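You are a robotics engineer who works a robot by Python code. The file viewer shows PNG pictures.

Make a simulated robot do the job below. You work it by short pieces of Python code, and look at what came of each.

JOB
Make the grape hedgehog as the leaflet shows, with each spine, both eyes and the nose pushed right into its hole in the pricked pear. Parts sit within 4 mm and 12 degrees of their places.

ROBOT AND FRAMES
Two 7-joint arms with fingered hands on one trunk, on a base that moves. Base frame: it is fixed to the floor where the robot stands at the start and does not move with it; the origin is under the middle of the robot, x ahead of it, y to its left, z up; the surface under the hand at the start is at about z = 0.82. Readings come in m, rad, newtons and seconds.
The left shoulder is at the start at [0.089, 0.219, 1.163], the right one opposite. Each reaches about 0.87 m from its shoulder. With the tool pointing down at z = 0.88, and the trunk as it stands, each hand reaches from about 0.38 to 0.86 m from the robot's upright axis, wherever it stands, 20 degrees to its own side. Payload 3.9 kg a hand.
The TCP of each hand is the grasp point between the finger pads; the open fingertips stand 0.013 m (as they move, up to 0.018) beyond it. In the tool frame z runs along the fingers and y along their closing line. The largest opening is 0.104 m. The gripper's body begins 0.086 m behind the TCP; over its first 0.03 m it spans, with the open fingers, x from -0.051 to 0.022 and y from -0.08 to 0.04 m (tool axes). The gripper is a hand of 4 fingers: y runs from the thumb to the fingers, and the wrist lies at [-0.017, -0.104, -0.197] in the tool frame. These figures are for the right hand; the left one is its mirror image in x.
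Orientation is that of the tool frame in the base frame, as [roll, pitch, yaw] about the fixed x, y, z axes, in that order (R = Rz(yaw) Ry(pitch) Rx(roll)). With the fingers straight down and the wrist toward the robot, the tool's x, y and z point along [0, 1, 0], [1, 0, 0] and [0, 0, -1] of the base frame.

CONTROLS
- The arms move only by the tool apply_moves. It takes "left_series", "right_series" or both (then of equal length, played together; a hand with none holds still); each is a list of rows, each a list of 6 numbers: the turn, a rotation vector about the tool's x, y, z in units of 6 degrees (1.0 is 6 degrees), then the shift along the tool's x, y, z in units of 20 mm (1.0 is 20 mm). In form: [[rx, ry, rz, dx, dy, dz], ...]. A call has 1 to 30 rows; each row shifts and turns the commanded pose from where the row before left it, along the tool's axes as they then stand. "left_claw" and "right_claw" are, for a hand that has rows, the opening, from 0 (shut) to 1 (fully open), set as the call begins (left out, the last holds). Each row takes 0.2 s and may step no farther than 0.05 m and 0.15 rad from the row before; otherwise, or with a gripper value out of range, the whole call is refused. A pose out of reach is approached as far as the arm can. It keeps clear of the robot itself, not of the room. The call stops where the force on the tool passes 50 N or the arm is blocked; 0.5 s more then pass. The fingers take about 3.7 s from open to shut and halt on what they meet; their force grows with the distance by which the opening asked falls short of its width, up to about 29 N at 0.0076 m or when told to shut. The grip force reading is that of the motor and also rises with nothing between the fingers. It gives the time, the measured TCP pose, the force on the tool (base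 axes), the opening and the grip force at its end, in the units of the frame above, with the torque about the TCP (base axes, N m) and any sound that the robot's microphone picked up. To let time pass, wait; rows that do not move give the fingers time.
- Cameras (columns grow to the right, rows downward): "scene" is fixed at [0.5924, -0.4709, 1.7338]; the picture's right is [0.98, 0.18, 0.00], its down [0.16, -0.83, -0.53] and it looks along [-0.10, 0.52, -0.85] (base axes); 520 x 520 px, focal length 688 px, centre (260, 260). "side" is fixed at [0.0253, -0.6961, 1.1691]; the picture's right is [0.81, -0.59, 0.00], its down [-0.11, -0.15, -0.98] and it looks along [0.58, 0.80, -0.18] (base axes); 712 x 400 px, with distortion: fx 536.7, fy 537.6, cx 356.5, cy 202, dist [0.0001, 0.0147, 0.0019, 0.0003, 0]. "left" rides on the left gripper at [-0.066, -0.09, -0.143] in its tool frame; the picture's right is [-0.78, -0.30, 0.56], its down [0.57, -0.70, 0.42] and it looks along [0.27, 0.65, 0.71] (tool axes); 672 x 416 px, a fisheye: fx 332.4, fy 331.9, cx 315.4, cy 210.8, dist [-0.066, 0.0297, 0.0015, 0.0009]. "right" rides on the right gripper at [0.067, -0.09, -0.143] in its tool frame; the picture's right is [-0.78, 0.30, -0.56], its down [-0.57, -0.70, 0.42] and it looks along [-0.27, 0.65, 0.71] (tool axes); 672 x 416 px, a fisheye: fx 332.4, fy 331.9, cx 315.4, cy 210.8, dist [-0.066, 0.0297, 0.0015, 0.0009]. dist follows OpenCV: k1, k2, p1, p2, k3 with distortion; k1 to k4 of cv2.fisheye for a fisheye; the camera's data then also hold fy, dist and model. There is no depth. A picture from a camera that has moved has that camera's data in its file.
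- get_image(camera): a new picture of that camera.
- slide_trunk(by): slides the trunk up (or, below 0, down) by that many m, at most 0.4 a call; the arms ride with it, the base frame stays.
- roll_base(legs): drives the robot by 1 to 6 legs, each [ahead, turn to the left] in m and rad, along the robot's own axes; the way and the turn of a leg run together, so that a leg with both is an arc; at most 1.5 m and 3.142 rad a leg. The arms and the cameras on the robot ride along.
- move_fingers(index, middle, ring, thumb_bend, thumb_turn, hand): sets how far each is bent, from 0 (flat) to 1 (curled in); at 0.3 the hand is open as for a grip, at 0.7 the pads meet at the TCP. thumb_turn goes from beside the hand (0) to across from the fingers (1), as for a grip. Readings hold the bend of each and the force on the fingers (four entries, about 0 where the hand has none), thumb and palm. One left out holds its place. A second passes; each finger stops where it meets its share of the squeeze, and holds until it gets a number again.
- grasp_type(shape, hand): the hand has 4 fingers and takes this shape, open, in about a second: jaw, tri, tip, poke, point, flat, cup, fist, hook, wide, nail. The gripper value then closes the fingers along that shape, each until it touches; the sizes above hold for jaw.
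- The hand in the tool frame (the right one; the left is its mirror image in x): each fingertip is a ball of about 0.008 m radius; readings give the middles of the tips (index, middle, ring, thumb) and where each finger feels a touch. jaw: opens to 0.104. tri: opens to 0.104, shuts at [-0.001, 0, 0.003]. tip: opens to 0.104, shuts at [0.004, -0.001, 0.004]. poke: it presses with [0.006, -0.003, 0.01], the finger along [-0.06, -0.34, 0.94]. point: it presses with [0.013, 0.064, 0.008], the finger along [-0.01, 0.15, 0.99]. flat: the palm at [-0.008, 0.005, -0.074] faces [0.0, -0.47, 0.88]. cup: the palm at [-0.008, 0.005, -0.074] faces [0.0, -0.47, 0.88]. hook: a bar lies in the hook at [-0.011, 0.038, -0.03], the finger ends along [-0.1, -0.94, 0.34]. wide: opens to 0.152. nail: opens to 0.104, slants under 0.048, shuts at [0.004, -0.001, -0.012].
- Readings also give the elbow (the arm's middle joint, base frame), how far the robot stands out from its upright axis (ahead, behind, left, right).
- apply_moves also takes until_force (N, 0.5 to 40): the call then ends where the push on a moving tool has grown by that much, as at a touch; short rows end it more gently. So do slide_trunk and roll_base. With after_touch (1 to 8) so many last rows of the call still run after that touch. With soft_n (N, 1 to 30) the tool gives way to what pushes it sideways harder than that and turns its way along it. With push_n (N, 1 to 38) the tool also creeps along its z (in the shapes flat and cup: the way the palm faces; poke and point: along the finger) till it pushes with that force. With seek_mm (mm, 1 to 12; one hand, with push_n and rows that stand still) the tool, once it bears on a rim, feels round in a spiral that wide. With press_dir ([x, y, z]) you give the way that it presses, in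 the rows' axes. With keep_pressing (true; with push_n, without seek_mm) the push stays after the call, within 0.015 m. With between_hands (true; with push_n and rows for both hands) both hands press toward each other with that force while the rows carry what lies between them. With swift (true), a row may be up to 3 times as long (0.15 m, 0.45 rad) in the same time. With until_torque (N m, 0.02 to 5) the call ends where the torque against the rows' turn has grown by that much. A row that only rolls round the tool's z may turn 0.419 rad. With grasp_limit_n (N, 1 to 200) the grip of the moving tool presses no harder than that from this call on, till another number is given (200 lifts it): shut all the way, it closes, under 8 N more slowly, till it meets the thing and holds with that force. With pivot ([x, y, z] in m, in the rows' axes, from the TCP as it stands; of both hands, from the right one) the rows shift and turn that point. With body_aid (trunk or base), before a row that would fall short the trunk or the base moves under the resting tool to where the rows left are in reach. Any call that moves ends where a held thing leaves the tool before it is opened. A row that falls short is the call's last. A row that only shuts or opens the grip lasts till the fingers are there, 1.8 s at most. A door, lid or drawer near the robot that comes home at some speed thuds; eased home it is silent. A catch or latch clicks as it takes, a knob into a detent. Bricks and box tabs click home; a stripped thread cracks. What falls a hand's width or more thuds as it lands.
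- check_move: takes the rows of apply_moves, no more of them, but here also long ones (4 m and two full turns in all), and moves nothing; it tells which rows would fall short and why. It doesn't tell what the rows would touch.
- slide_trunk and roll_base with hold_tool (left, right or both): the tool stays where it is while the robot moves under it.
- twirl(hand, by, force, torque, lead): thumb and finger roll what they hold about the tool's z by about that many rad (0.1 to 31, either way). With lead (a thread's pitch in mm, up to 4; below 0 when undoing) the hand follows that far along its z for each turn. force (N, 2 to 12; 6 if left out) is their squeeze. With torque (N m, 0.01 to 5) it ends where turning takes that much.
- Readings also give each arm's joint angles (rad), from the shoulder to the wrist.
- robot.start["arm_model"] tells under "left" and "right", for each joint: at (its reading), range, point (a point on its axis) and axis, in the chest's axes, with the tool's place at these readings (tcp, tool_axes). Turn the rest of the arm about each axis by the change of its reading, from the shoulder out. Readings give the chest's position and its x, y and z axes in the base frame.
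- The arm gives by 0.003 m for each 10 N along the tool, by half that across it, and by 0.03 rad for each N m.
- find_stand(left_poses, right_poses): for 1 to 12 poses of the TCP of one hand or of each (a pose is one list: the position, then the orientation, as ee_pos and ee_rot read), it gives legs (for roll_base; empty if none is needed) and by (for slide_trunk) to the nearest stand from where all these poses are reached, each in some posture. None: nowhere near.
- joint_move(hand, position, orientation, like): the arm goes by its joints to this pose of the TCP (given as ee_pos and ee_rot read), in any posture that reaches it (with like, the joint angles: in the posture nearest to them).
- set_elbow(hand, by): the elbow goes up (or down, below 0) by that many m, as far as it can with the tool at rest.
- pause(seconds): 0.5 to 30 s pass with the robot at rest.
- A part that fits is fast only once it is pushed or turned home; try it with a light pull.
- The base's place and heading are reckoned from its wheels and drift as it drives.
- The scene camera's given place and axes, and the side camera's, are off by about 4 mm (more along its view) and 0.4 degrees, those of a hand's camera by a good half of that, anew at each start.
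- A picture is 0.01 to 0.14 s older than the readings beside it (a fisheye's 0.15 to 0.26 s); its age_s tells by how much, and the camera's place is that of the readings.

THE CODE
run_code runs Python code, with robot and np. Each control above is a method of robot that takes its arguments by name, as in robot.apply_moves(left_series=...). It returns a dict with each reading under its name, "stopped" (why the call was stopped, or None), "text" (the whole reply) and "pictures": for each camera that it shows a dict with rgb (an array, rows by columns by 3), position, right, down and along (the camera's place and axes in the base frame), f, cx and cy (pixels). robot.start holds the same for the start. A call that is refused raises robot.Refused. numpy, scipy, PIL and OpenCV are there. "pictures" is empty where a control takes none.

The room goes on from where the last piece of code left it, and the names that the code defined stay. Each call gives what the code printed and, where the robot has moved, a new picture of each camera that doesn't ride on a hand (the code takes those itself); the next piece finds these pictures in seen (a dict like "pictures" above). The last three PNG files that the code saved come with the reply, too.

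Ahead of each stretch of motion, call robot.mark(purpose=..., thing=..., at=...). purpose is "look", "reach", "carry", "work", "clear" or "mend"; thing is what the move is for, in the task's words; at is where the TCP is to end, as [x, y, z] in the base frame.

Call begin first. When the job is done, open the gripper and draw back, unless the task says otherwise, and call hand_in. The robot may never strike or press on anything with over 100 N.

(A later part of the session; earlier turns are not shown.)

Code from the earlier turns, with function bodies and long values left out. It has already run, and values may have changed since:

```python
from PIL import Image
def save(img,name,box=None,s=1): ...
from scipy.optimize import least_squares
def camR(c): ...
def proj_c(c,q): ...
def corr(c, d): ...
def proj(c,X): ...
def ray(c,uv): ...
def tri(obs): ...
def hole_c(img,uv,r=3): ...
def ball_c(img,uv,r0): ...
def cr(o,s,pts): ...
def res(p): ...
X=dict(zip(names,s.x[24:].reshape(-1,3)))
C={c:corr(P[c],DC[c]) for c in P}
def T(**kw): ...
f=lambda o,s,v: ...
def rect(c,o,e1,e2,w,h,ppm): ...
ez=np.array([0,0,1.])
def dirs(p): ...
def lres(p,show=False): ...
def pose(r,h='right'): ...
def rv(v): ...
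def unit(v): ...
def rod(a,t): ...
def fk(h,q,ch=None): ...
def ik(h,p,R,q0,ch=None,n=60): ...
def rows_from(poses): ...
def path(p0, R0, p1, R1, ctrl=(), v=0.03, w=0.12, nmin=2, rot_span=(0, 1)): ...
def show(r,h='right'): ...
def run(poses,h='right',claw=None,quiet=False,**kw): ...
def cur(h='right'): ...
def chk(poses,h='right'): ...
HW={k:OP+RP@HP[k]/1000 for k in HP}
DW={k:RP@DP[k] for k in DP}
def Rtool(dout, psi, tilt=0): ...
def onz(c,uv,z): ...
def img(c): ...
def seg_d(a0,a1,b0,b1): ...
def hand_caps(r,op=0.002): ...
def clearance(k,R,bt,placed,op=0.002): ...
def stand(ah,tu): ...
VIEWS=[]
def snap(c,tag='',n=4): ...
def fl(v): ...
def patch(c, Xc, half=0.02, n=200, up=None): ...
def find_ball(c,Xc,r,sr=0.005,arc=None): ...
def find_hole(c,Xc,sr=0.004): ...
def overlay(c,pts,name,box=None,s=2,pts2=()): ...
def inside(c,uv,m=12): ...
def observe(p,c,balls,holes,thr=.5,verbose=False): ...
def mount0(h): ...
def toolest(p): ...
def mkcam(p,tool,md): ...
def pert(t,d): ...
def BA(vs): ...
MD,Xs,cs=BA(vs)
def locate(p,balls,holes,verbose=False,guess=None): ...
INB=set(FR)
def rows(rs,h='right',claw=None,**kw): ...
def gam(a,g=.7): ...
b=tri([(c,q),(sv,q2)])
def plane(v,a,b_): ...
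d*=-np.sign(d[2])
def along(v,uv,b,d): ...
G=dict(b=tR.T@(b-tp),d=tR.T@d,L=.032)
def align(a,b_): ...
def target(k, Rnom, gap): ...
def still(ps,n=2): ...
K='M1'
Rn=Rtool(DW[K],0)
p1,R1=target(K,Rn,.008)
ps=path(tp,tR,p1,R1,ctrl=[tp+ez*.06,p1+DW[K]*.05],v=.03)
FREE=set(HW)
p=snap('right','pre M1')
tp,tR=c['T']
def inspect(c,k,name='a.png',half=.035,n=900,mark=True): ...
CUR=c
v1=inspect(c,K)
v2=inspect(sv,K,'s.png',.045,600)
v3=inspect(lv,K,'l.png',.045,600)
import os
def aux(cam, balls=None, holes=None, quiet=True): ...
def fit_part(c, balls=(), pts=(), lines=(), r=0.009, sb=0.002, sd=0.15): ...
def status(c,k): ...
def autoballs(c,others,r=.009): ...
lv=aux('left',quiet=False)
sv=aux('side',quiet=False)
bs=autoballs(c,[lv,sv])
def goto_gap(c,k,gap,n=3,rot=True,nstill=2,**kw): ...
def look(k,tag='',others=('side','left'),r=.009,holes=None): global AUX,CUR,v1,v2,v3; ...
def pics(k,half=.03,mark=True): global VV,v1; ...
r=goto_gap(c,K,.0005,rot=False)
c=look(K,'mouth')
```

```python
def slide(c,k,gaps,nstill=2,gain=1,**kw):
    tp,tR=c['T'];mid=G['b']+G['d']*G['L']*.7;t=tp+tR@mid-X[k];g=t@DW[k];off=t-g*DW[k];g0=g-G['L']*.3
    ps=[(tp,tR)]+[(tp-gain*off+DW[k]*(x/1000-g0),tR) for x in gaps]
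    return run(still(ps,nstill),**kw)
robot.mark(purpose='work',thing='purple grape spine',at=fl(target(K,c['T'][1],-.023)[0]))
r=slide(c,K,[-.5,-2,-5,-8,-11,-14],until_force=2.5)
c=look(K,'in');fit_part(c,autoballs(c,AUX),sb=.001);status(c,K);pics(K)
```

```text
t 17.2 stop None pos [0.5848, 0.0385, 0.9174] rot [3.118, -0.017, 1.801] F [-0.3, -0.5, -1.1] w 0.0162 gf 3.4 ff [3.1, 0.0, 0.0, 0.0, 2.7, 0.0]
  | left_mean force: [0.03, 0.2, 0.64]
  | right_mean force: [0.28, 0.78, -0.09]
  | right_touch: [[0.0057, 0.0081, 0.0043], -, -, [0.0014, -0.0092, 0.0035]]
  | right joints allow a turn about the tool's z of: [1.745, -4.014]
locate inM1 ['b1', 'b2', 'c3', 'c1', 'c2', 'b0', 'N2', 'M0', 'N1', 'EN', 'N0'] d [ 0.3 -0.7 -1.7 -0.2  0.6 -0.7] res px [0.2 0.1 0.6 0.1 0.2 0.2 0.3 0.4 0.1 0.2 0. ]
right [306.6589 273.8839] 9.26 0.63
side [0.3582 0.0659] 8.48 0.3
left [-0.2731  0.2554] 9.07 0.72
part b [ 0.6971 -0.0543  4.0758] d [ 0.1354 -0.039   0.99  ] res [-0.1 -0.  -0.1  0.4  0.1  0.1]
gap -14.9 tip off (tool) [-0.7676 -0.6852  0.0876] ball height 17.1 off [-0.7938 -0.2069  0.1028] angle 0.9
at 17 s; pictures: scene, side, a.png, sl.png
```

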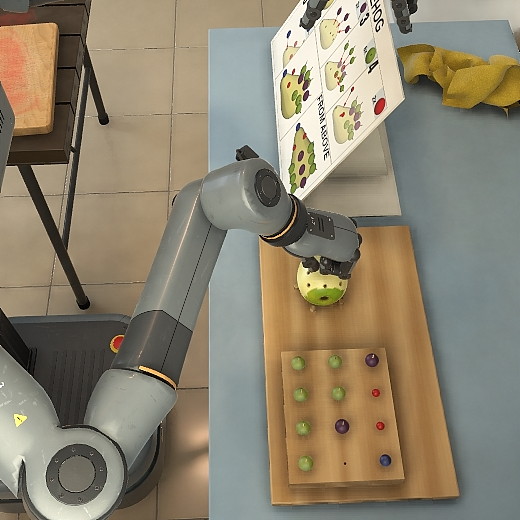

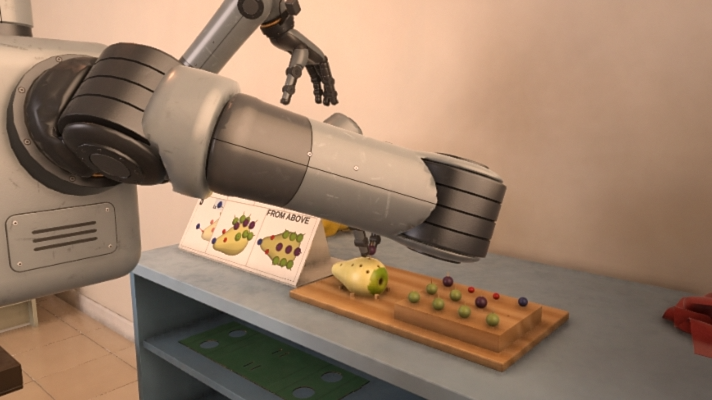

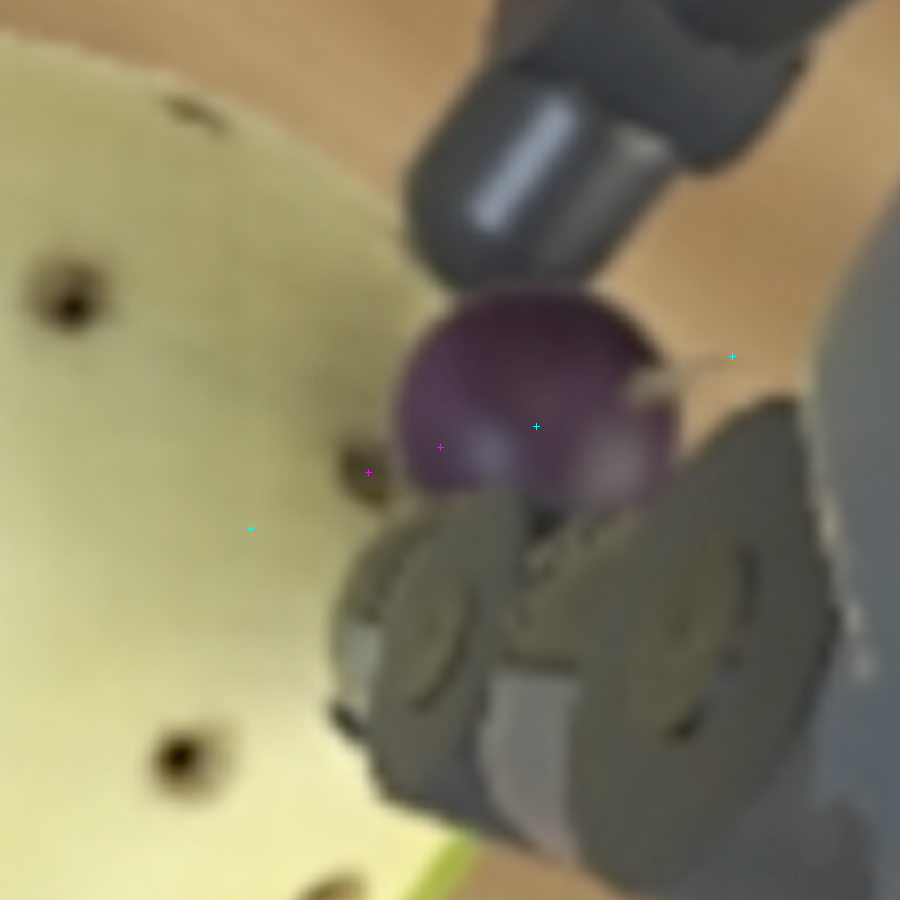

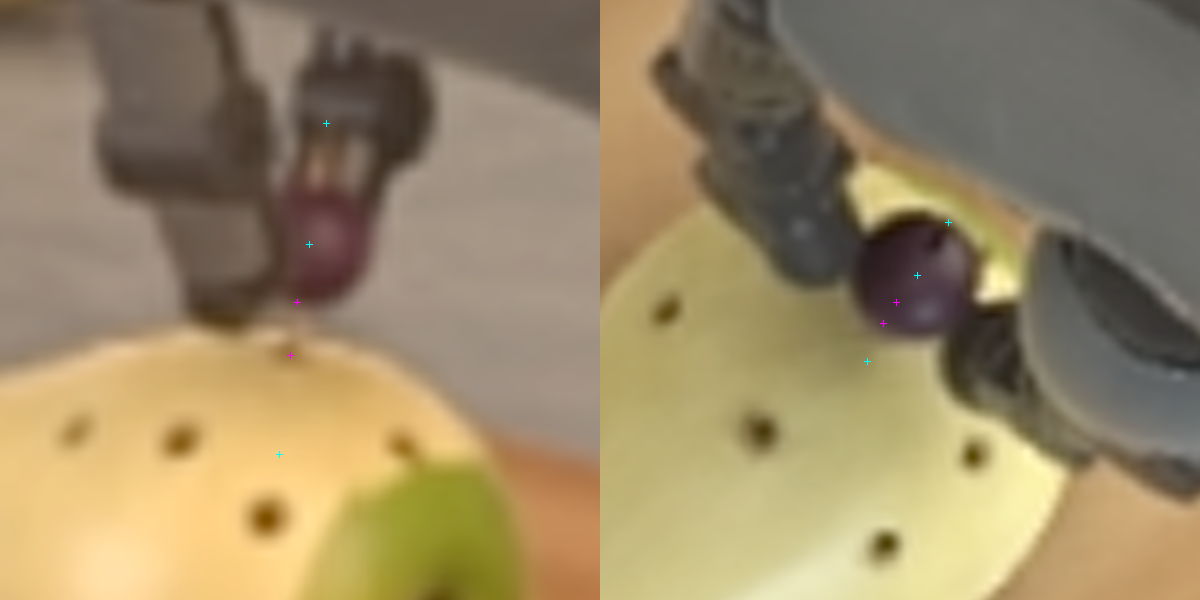

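```python
r=slide(c,K,[-17,-19,-20.5,-22,-23,-24],until_force=4,gain=.6);print(r['right_fingertips'])
c=look(K,'home');fit_part(c,autoballs(c,AUX),sb=.002);status(c,K);pics(K)
```

```text
t 19.0 stop None pos [0.584, 0.0429, 0.909] rot [3.118, -0.017, 1.799] F [0.5, -0.5, 2.2] w 0.0163 gf 4.2 ff [2.9, 0.1, 0.1, 0.0, 3.0, 0.0]
  | left_mean force: [-0.58, -0.09, 0.02]
  | right_mean force: [0.14, -0.53, 1.23]
  | right_touch: [[0.0047, 0.0075, 0.0044], -, -, [-0.0003, -0.0093, 0.003]]
  | right joints allow a turn about the tool's z of: [1.745, -4.014]
[[0.0077, 0.0132, 0.0044], [-0.0116, -0.0029, -0.053], [-0.03, -0.0046, -0.061], [-0.0001, -0.0158, 0.0018]]
locate homeM1 ['b1', 'b2', 'c3', 'c0', 'c1', 'c2', 'b0', 'N2', 'M0', 'N1', 'EN', 'N0'] d [ 1.3 -0.7 -0.3  0.5 -0.2 -1. ] res px [0.2 0.2 0.5 0.2 0.1 0.2 0.3 0.3 0.5 0.2 0.1 0.1]
right [307.5513 274.3004] 9.04 0.66
side [0.7252 0.3301] 8.65 0.33
left [ 0.3253 -0.2396] 8.96 0.72
part b [ 0.2027 -0.1259  3.8111] d [ 0.1354 -0.039   0.99  ] res [-0.  -0.  -0.   0.1  0.   0. ]
gap -22.7 tip off (tool) [ 0.368  -0.7051 -0.0663] ball height 9.3 off [ 0.2928 -0.2159 -0.0445] angle 0.9
at 19 s; pictures: scene, side, a.png, sl.png
```

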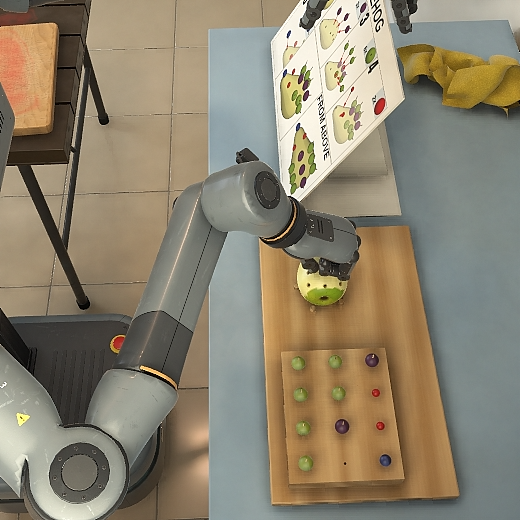

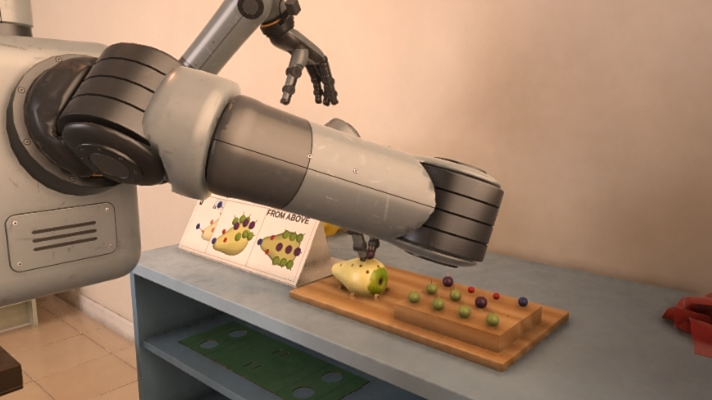

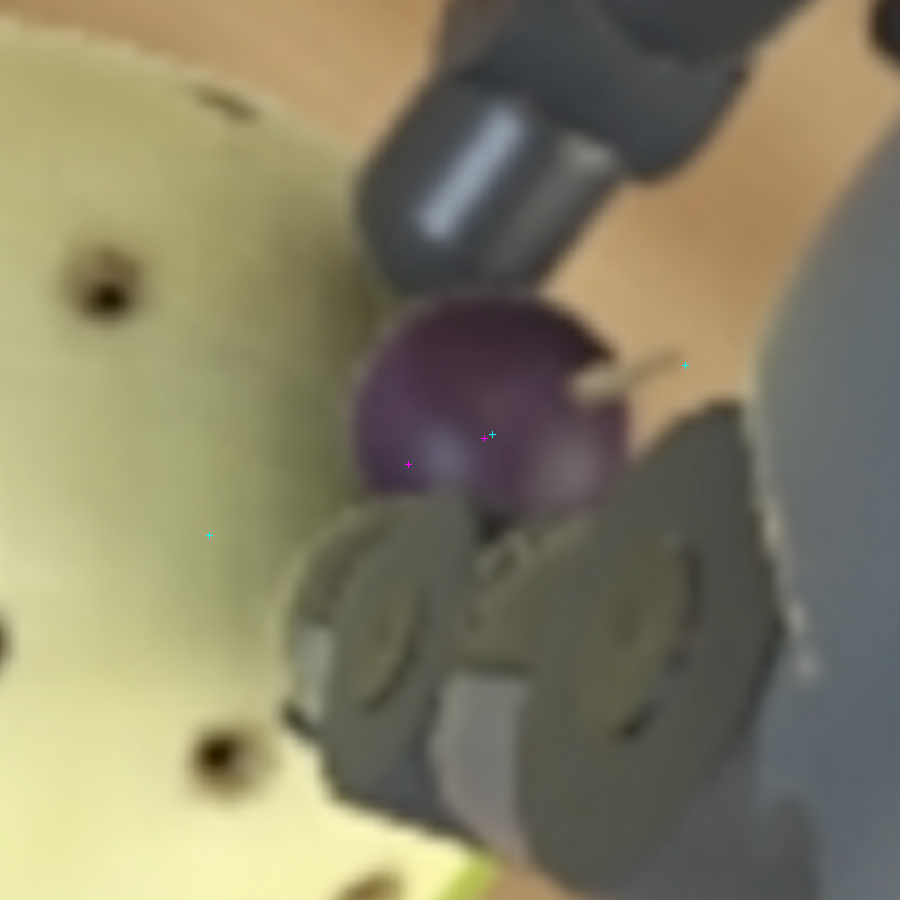

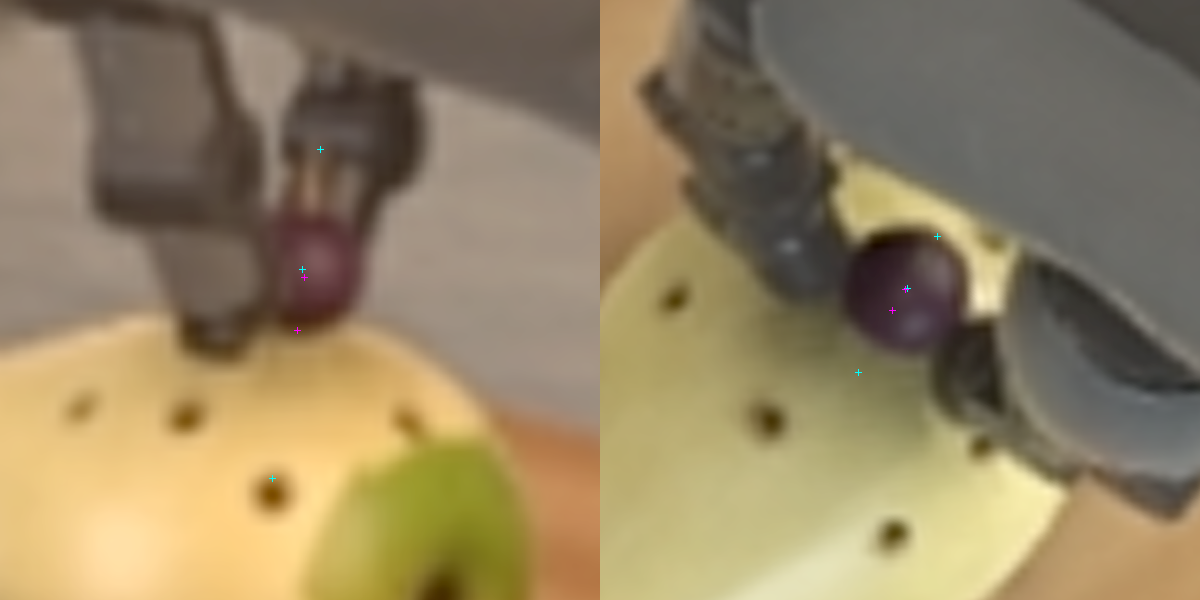

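```python
dd=CUR['T'][1].T@-DW[K]
r=rows([dd*.5,dd*.5]+[[0,0,0]]*3);print(r['right_fingertips'])
c=look(K,'press');fit_part(c,autoballs(c,AUX),sb=.002);status(c,K)
r=rows([-dd*1,-dd*1,-dd*1]+[[0,0,0]]*3);print(r['right_fingertips'])
c=look(K,'pull');fit_part(c,autoballs(c,AUX),sb=.002);status(c,K);pics(K)
```

```text
t 20.1 stop None pos [0.5831, 0.042, 0.9077] rot [3.118, -0.017, 1.801] F [0.1, -1.3, 1.1] w 0.0162 gf 3.4 ff [3.0, 0.0, 0.0, 0.1, 3.1, 0.0]
  | left_mean force: [0.08, -0.02, 0.18]
  | right_mean force: [-0.19, -0.19, 1.24]
  | right_touch: [[0.0045, 0.0085, 0.0042], -, -, [0.0002, -0.0091, 0.0027]]
  | right joints allow a turn about the tool's z of: [1.745, -4.014]
[[0.0077, 0.0132, 0.0044], [-0.0116, -0.0029, -0.053], [-0.03, -0.0046, -0.061], [-0.0001, -0.0158, 0.0018]]
locate pressM1 ['b1', 'b2', 'c3', 'c0', 'c1', 'c2', 'b0', 'N2', 'M0', 'N1', 'EN', 'N0'] d [ 2.2  0.  -1.   0.9  0.1 -0. ] res px [0.5 0.2 0.9 0.3 0.2 0.5 0.4 0.3 0.8 0.2 0.2 0.1]
right [307.9794 274.3436] 8.99 0.71
side [ 0.9405 -0.2639] 8.13 0.34
left [ 0.0653 -0.1011] 8.96 0.77
part b [ 0.0337 -0.1092  3.6266] d [ 0.1354 -0.039   0.99  ] res [-0.1 -0.  -0.   0.2  0.   0. ]
gap -23.4 tip off (tool) [-0.1089 -0.3411  0.0063] ball height 8.6 off [-0.2207  0.1456  0.0329] angle 0.9
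t 21.4 stop None pos [0.5844, 0.0431, 0.9103] rot [3.118, -0.017, 1.801] F [0.2, -0.6, -0.1] w 0.0162 gf 3.4 ff [2.9, 0.1, 0.0, 0.0, 2.9, 0.0]
  | left_mean force: [0.07, 0.6, 0.07]
  | right_mean force: [-0.16, 0.24, -0.24]
  | right_touch: [[0.0048, 0.0081, 0.0037], -, -, [0.0004, -0.0092, 0.0029]]
  | right joints allow a turn about the tool's z of: [1.745, -4.014]
[[0.0077, 0.0132, 0.0044], [-0.0116, -0.0029, -0.053], [-0.03, -0.0046, -0.061], [-0.0001, -0.0158, 0.0018]]
locate pullM1 ['b1', 'b2', 'c3', 'c0', 'c1', 'c2', 'b0', 'N2', 'M0', 'N1', 'EN', 'N0'] d [ 1.2 -0.8 -1.8  0.2 -0.3 -1.1] res px [0.2 0.1 0.4 0.1 0.  0.3 0.3 0.3 0.5 0.3 0.2 0.1]
right [307.7012 274.431 ] 9.04 0.76
side [ 0.9891 -0.1826] 7.76 0.48
left [-0.1304 -0.0712] 8.9 0.69
part b [-0.0611  0.0692  4.0733] d [ 0.1354 -0.039   0.99  ] res [ 0.1  0.3 -0.   0.5 -1.1 -2.2  0.1 -0.1  0.1]
gap -22.1 tip off (tool) [ 0.1896 -0.1274 -0.0288] ball height 9.8 off [ 0.13    0.3098 -0.0096] angle 0.8
at 21 s; pictures: scene, side, a.png, sl.png
```

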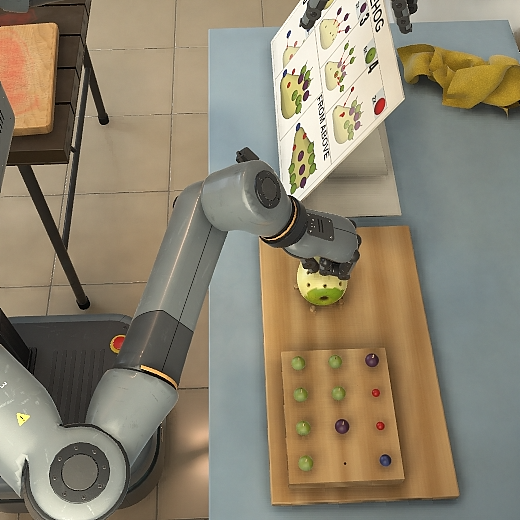

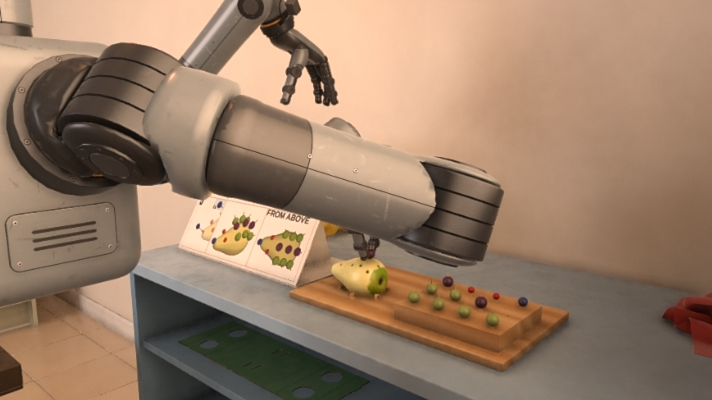

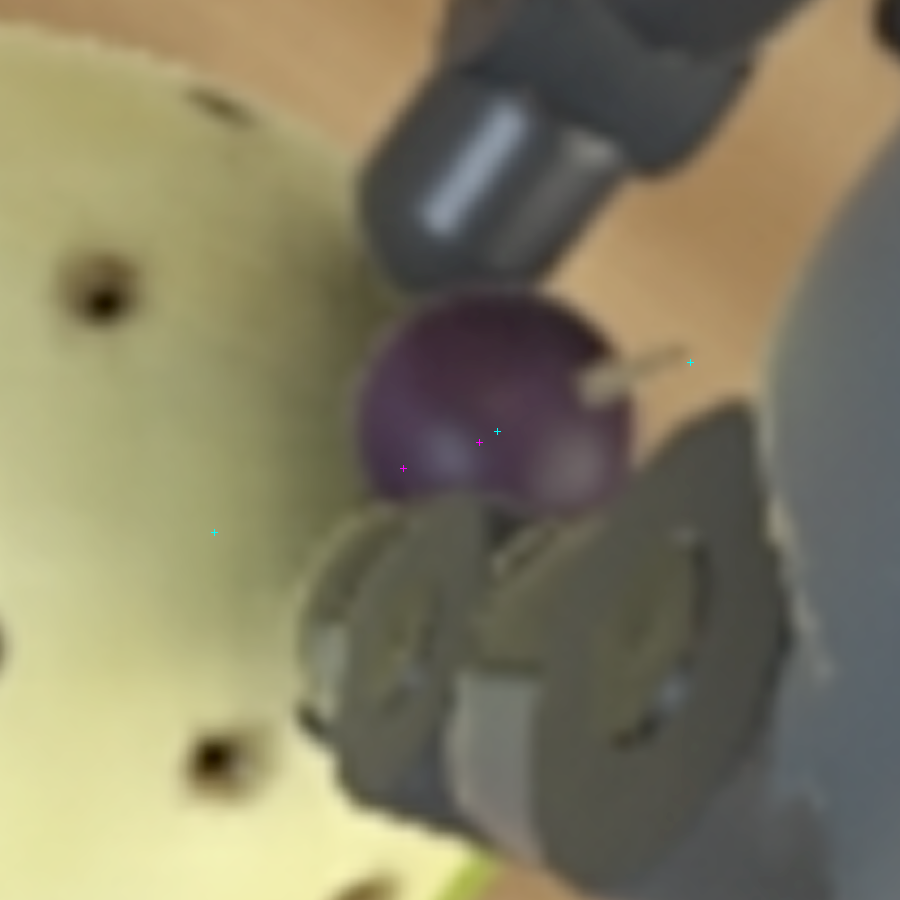

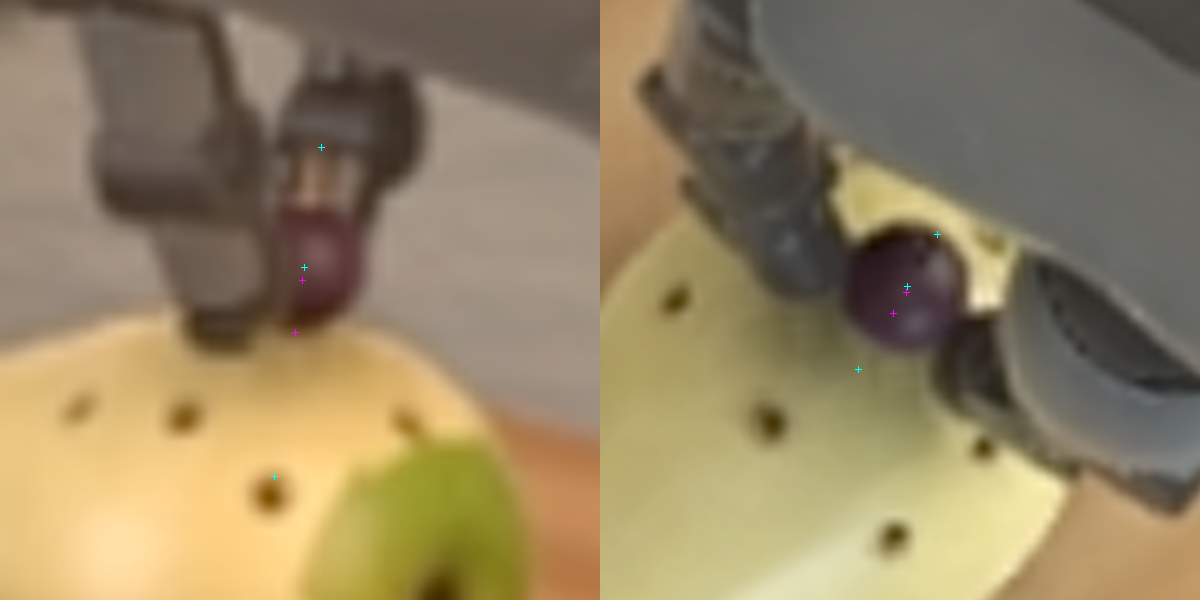

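```python
r=rows([-dd*1,-dd*1]+[[0,0,0]]*4);print(r['right_fingertips'])
c=look(K,'pull2');fit_part(c,autoballs(c,AUX[1:]),sb=.002);status(c,K)
lv=aux('left',holes=FREE-{K},quiet=False);sv=aux('side',holes=FREE-{K},quiet=False)
```

```text
t 22.7 stop None pos [0.5844, 0.0414, 0.9116] rot [3.118, -0.017, 1.801] F [-0.5, -0.1, -0.2] w 0.0162 gf 4.2 ff [2.8, 0.0, 0.0, 0.1, 2.9, 0.1]
  | left_mean force: [0.13, 0.4, 0.24]
  | right_mean force: [-0.03, 0.09, -0.14]
  | right_touch: [[0.0046, 0.0083, 0.0036], -, -, [0.0002, -0.0088, 0.0027]]
  | right joints allow a turn about the tool's z of: [1.745, -4.014]
[[0.0077, 0.0132, 0.0044], [-0.0116, -0.0029, -0.053], [-0.03, -0.0046, -0.061], [-0.0001, -0.0158, 0.0018]]
locate pull2M1 ['b1', 'b2', 'c0', 'c1', 'c2', 'b0', 'N2', 'M0', 'N1', 'EN', 'N0'] d [ 1.1 -0.1 -1.6  0.3 -0.  -0.8] res px [0.1 0.1 0.2 0.3 0.2 0.2 0.3 0.3 0.1 0.2 0.1]
right [307.5995 273.9057] 9.09 0.76
left [0.0045 0.0868] 8.95 0.67
part b [0.2952 0.0133 3.6645] d [ 0.1354 -0.039   0.99  ] res [ 0.1 -0.   0.1 -0.4  0.1 -0.1]
gap -19.8 tip off (tool) [ 0.8522 -0.0532 -0.1162] ball height 12.1 off [ 0.7948  0.4204 -0.0969] angle 0.9
left ['c0', 'c1', 'c2', 'M0', 'F0', 'EF', 'EN', 'N0'] [0.2637 0.2659] [0.1178 0.4818]
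side ['b1', 'b2', 'c3', 'c1', 'c2', 'N2', 'M2', 'N1', 'EN', 'N0'] [-0.0625 -0.0205] [0.1306 0.2153]
at 23 s; pictures: scene, side
```

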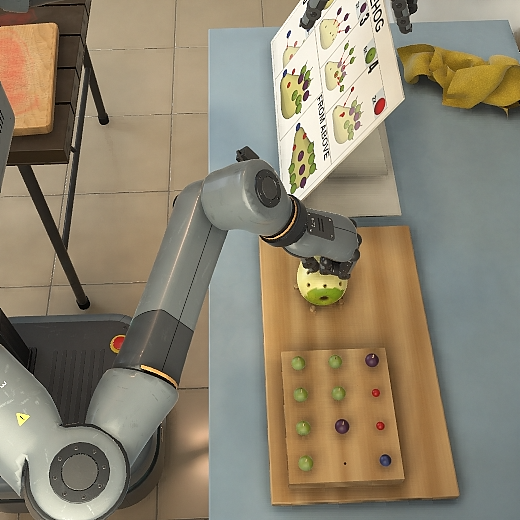

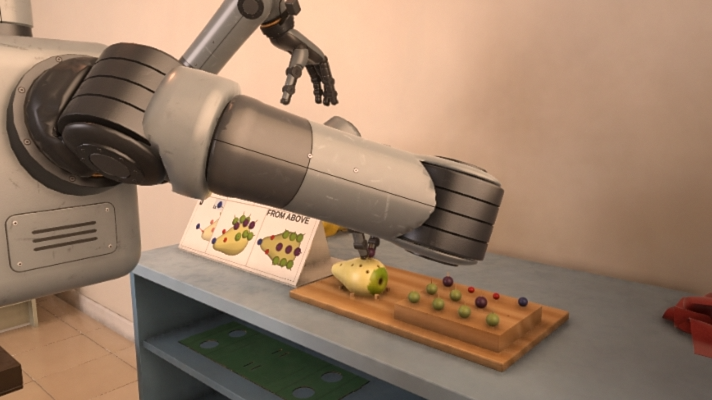

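```python
r=slide(c,K,[-21.5,-23,-24,-25,-26,-27],until_force=4,gain=.6,nstill=3);print(r['right_fingertips'])
c=look(K,'home2');fit_part(c,autoballs(c,AUX[1:]),sb=.002);status(c,K);pics(K)
lv=aux('left',holes=FREE-{K},quiet=False);sv=aux('side',holes=FREE-{K},quiet=False)
```

```text
t 24.7 stop None pos [0.5849, 0.0422, 0.9059] rot [3.116, -0.019, 1.8] F [0.0, 0.2, 2.4] w 0.0148 gf 8.0 ff [7.1, 0.1, 0.0, 0.1, 7.3, 0.0]
  | left_mean force: [-0.2, -0.29, -0.01]
  | right_mean force: [-0.15, 0.99, 2.4]
  | right_touch: [[0.0051, 0.0077, 0.0035], -, -, [0.0009, -0.01, 0.0031]]
  | right joints allow a turn about the tool's z of: [1.745, -4.014]
[[0.0077, 0.0132, 0.0044], [-0.0111, -0.0016, -0.0577], [-0.0301, -0.0041, -0.0642], [0.0, -0.0151, 0.0018]]
locate home2M1 ['b1', 'b2', 'c3', 'c0', 'c1', 'c2', 'b0', 'N2', 'M0', 'N1', 'EN', 'N0'] d [ 2.9  0.9 -1.5  0.6 -0.5  0.2] res px [0.5 0.3 0.9 0.4 0.2 0.8 0.7 0.4 0.9 0.3 0.4 0. ]
right [308.2167 274.3264] 9.01 0.68
left [0.3118 0.3555] 8.94 0.66
part b [ 0.366  -0.6555  2.6133] d [ 0.1354 -0.039   0.99  ] res [-0.1 -0.1 -0.1  0.4  0.3  0. ]
gap -23.5 tip off (tool) [-0.0945  0.0004  0.0125] ball height 8.5 off [-0.2398  0.4629  0.0431] angle 0.9
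left ['c0', 'c1', 'c2', 'M0', 'F0', 'EF', 'EN', 'N0'] [0.259  0.6276] [0.154  0.7666]
side ['b1', 'b2', 'c3', 'c1', 'c2', 'N2', 'N1', 'EN', 'N0'] [-0.1065  0.0951] [0.1581 0.6163]
at 25 s; pictures: scene, side, a.png, sl.png
```

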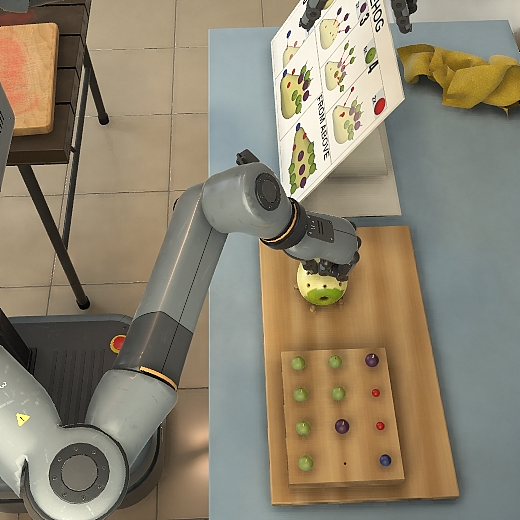

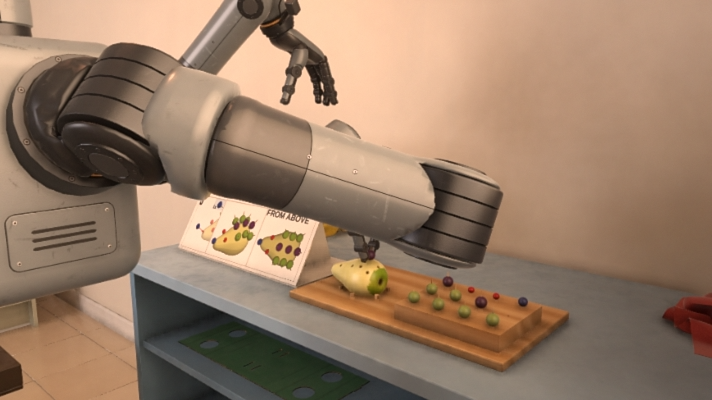

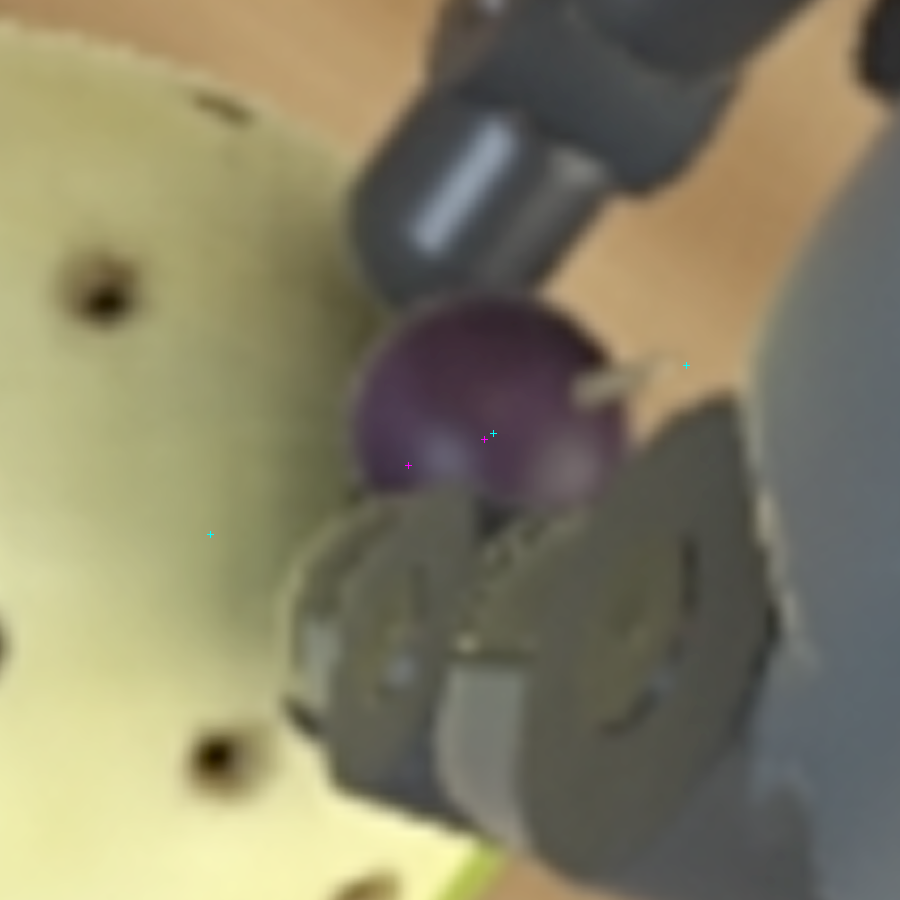

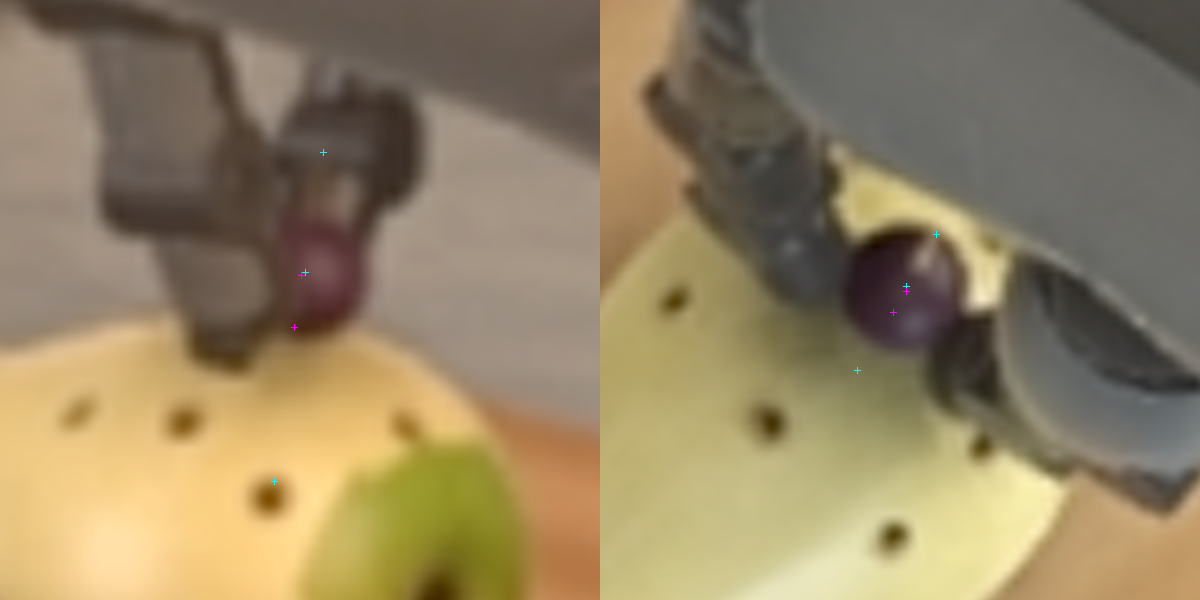

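```python
r=rows([dd*.7,dd*.7,dd*.6]+[[0,0,0]]*3,until_force=3.5);print(r['right_fingertips'])
c=look(K,'press2');fit_part(c,autoballs(c,AUX[1:]),sb=.002);status(c,K)
def pear_shift():
    for cam in ['side','scene','left']:
        p=snap(cam);VIEWS.pop();c=mkcam(p,toolest(p),MD['left']) if cam=='left' else dict(C[cam],rgb=p['rgb'])
        o=observe(p,c,INB,FREE-{K},thr=.8);print(cam,{k:np.round(o[k]-proj(c,X[k])[0],1).tolist() for k in o})
pear_shift()
```

```text
t 26.1 stop None pos [0.5841, 0.0418, 0.9059] rot [3.113, -0.02, 1.8] F [-0.8, 0.7, 4.7] w 0.0149 gf 7.8 ff [7.2, 0.1, 0.0, 0.0, 7.5, 0.0]
  | left_mean force: [0.16, -0.4, -0.12]
  | right_mean force: [-0.2, 0.44, 4.48]
  | right_touch: [[0.005, 0.0074, 0.004], -, -, [-0.0003, -0.0089, 0.0029]]
  | right joints allow a turn about the tool's z of: [1.745, -4.014]
[[0.0077, 0.0132, 0.0044], [-0.0111, -0.0016, -0.0577], [-0.0301, -0.0041, -0.0642], [0.0, -0.0151, 0.0018]]
locate press2M1 ['b1', 'b2', 'c0', 'c1', 'c2', 'b0', 'N2', 'M0', 'N1', 'EN', 'N0'] d [ 5.6  1.7  0.2  1.6 -0.1 -0.1] res px [0.3 0.2 0.3 0.1 0.8 0.7 0.3 0.9 0.2 0.4 0.1]
right [309.006 273.952] 8.97 0.85
left [ 0.0297 -0.5001] 8.71 0.64
part b [ 0.0128 -0.2108  2.5117] d [ 0.1354 -0.039   0.99  ] res [ 0.   0.   0.  -0.1 -0.1  0. ]
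gap -24.1 tip off (tool) [-0.1881  0.409   0.0351] ball height 7.9 off [-0.5041  0.7803  0.0853] angle 0.9
side {'b2': [-0.0, 0.1], 'c3': [-0.1, 0.1], 'c2': [0.0, 0.0], 'N2': [-0.2, 1.0], 'N1': [-0.1, 1.0], 'EN': [-0.3, 0.7], 'N0': [-0.3, 1.0]}
scene {'b2': [-0.1, -0.1], 'c3': [0.0, -0.0], 'c0': [-0.1, -0.0], 'c1': [0.0, 0.0], 'c2': [-0.0, -0.0], 'N2': [-0.1, 0.2], 'M2': [-0.1, 0.3]}
left {'c0': [0.6, 0.2], 'c1': [0.6, 0.2], 'c2': [0.5, 0.2], 'F1': [-1.5, 2.9], 'M0': [-0.0, 1.4], 'F0': [0.0, 1.3], 'EF': [0.0, 1.4], 'EN': [-0.0, 1.2], 'N0': [-0.1, 1.2]}
at 26 s; pictures: scene, side
```

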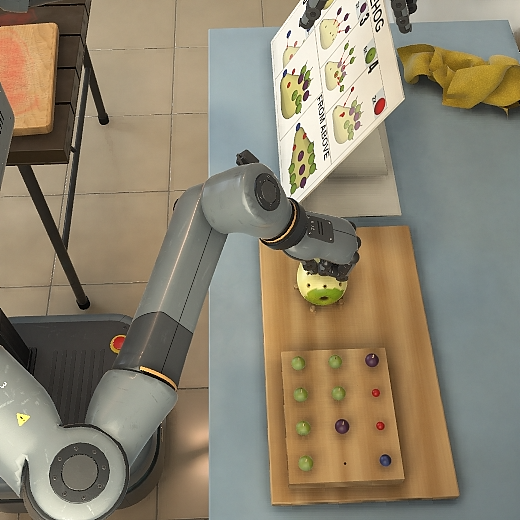

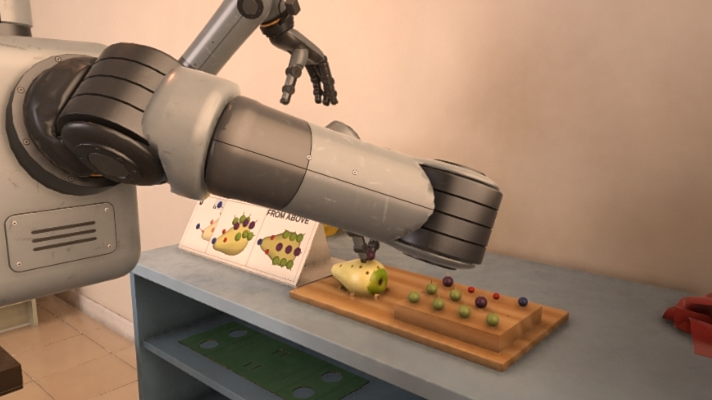

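```python
r=rows([-dd*2,-dd*2.5,-dd*2,-dd*1.5]+[[0,0,0]]*6);print(r['right_fingertips'])
c=look(K,'pull3');fit_part(c,autoballs(c,AUX[1:]),sb=.002);status(c,K);pear_shift();pics(K)
```

```text
t 28.2 stop None pos [0.5828, 0.0419, 0.9125] rot [3.118, -0.017, 1.799] F [-0.1, -0.2, 0.3] w 0.0126 gf 4.0 ff [3.1, 0.0, 0.1, 0.0, 3.0, 0.0]
  | left_mean force: [0.05, -0.01, -0.09]
  | right_mean force: [0.08, 0.12, 0.09]
  | right_touch: [[0.0056, 0.0085, 0.0043], -, -, [0.0005, -0.0095, 0.0035]]
  | right joints allow a turn about the tool's z of: [1.745, -4.014]
[[0.0077, 0.0132, 0.0044], [-0.0112, -0.0034, -0.0534], [-0.0303, -0.0066, -0.0613], [0.0003, -0.0152, 0.003]]
locate pull3M1 ['b1', 'b2', 'c3', 'c0', 'c1', 'c2', 'b0', 'N2', 'M0', 'N1', 'EN', 'N0'] d [ 0.8  1.5 -1.8  1.3  0.1 -0.6] res px [0.4 0.2 0.8 0.2 0.1 0.1 0.3 0.9 0.3 0.4 0.8 0.2]
right [306.9432 274.4156] 8.97 0.63
left [-0.1067  0.9231] 8.87 0.72
part b [ 0.8512 -0.9205  2.981 ] d [ 0.1354 -0.039   0.99  ] res [ 0.1  0.   0.1 -0.4  0.  -0.1]
gap -18.6 tip off (tool) [ 1.0129 -1.413  -0.1663] ball height 13.4 off [ 0.9183 -0.8599 -0.1415] angle 1.0
side {'c3': [-0.1, 0.1], 'c1': [0.0, -0.0], 'c2': [0.0, 0.0], 'N2': [-0.5, 0.1], 'M2': [-0.4, 0.2], 'N1': [-0.4, -0.1], 'EN': [-0.2, -0.2], 'N0': [-0.5, -0.0]}
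scene {'b2': [-0.1, -0.1], 'c3': [0.0, -0.0], 'c0': [-0.1, -0.0], 'c1': [0.0, 0.0], 'c2': [-0.0, -0.0], 'N2': [-0.8, -0.3], 'F2': [-1.0, -0.1], 'M2': [-0.8, -0.0]}
left {'c1': [0.9, 0.2], 'c2': [0.9, 0.1], 'M0': [1.3, 1.1], 'F0': [1.5, 0.8], 'EF': [1.1, 0.8], 'EN': [0.8, 0.9], 'N0': [1.0, 1.3]}
at 28 s; pictures: scene, side, a.png, sl.png
```

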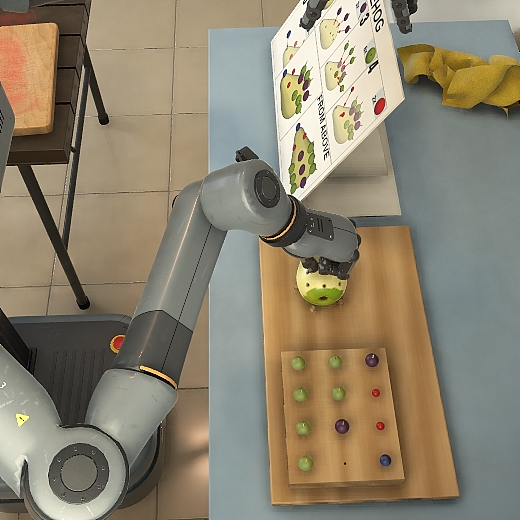

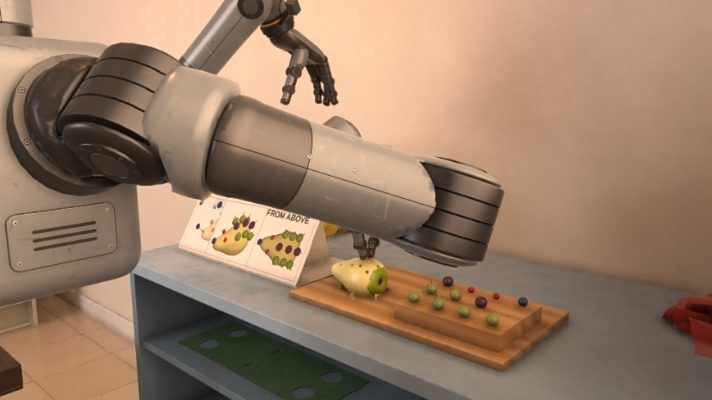

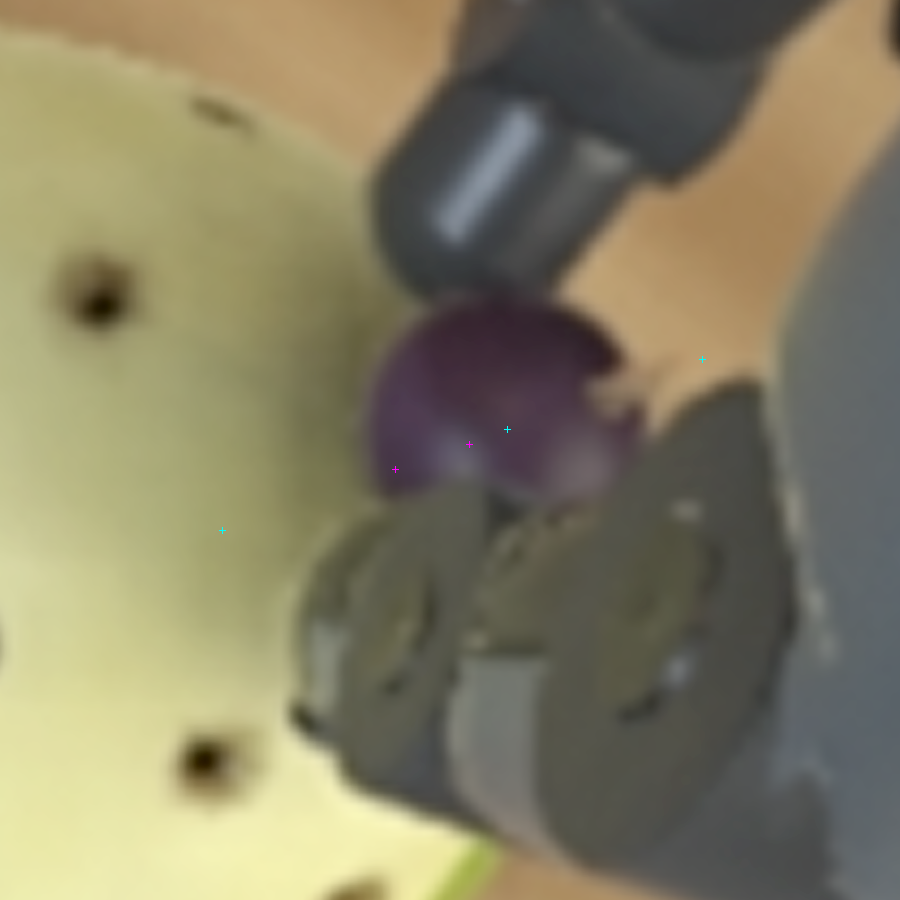

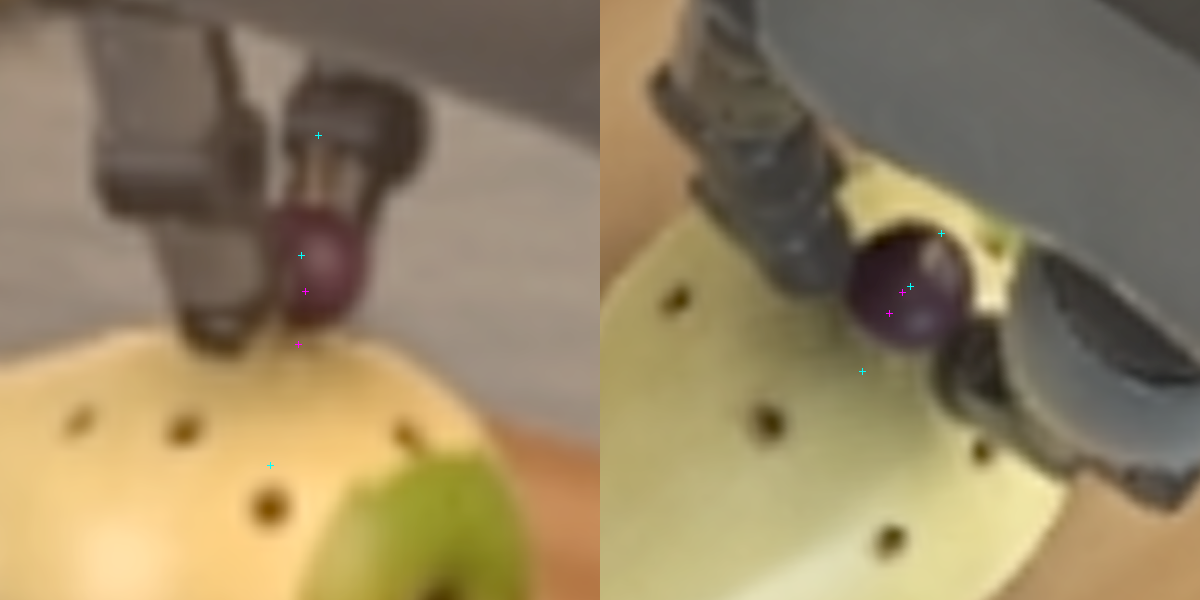

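```python
r=slide(c,K,[-21,-23,-24],until_force=3,gain=.5,nstill=1)
robot.mark(purpose='clear',thing='purple grape spine',at=fl(c['T'][0]+DW[K]*.035))
r=rows([[0,0,0]]*2+[-dd*3,-dd*7,-dd*10,-dd*10,-dd*6]+[[0,0,0]]*2,claw=.28);print(r['right_fingertips'])
FREE.discard('M1');PL=['M1']
c=look(K,'after');save(c['rgb'],'r.png',s=2);save(AUX[0]['rgb'],'s.png',(320,225,410,305),10);pear_shift()
```

```text
t 29.5 stop None pos [0.5829, 0.0416, 0.9075] rot [3.118, -0.017, 1.799] F [-0.4, 0.0, 1.6] w 0.0126 gf 6.7 ff [5.5, 0.0, 0.0, 0.0, 5.4, 0.0]
  | right_touch: [[0.0048, 0.0089, 0.0039], -, -, [-0.0005, -0.0085, 0.0025]]
  | right joints allow a turn about the tool's z of: [1.745, -4.014]
t 32.3 stop None pos [0.5841, 0.0344, 0.9442] rot [3.118, -0.017, 1.799] F [-0.2, -0.9, 0.4] w 0.0265 gf 0.1 ff [0.0, 0.0, 0.0, 0.0, 0.1, 0.0]
  | left_mean force: [-0.11, 0.1, -0.14]
  | right_mean force: [0.01, 0.1, -0.24]
  | right joints allow a turn about the tool's z of: [1.745, -4.014]
[[0.0087, 0.0221, 0.0043], [-0.0111, -0.0036, -0.0459], [-0.0299, -0.0066, -0.0532], [0.0002, -0.0239, 0.0033]]
locate afterM1 ['b1', 'b2', 'c3', 'c1', 'c2', 'b0', 'N2', 'M0', 'EN', 'N0', 'N1'] d [ 1.1 -0.4 -2.1  1.4  0.9 -2.1] res px [0.1 0.1 0.3 0.1 0.1 0.3 0.3 0.2 0.2 0.  0.2]
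side {'b2': [0.1, 0.1], 'c3': [-0.1, 0.1], 'c1': [0.1, -0.0], 'c2': [-0.0, -0.0], 'N2': [-0.1, 0.1], 'EN': [-0.1, -0.2], 'N0': [-0.2, -0.0], 'N1': [-0.2, 0.0]}
scene {'b2': [-0.1, -0.1], 'c3': [0.0, -0.0], 'c0': [-0.1, 0.0], 'c1': [0.0, -0.0], 'c2': [-0.0, -0.0], 'a3': [-0.3, -0.1], 'N2': [-0.2, -0.0], 'F2': [-0.5, -0.2], 'EN': [1.7, 2.5], 'N1': [-0.3, -0.2]}
left {'c1': [0.9, 0.2], 'c2': [0.9, 0.1], 'F1': [1.1, 1.0], 'M0': [1.2, 0.9], 'F0': [1.1, 0.8], 'EF': [1.1, 1.0], 'EN': [1.1, 0.9], 'N0': [1.2, 0.9], 'N1': [1.3, 0.8]}
at 32 s; pictures: scene, side, r.png, s.png
```

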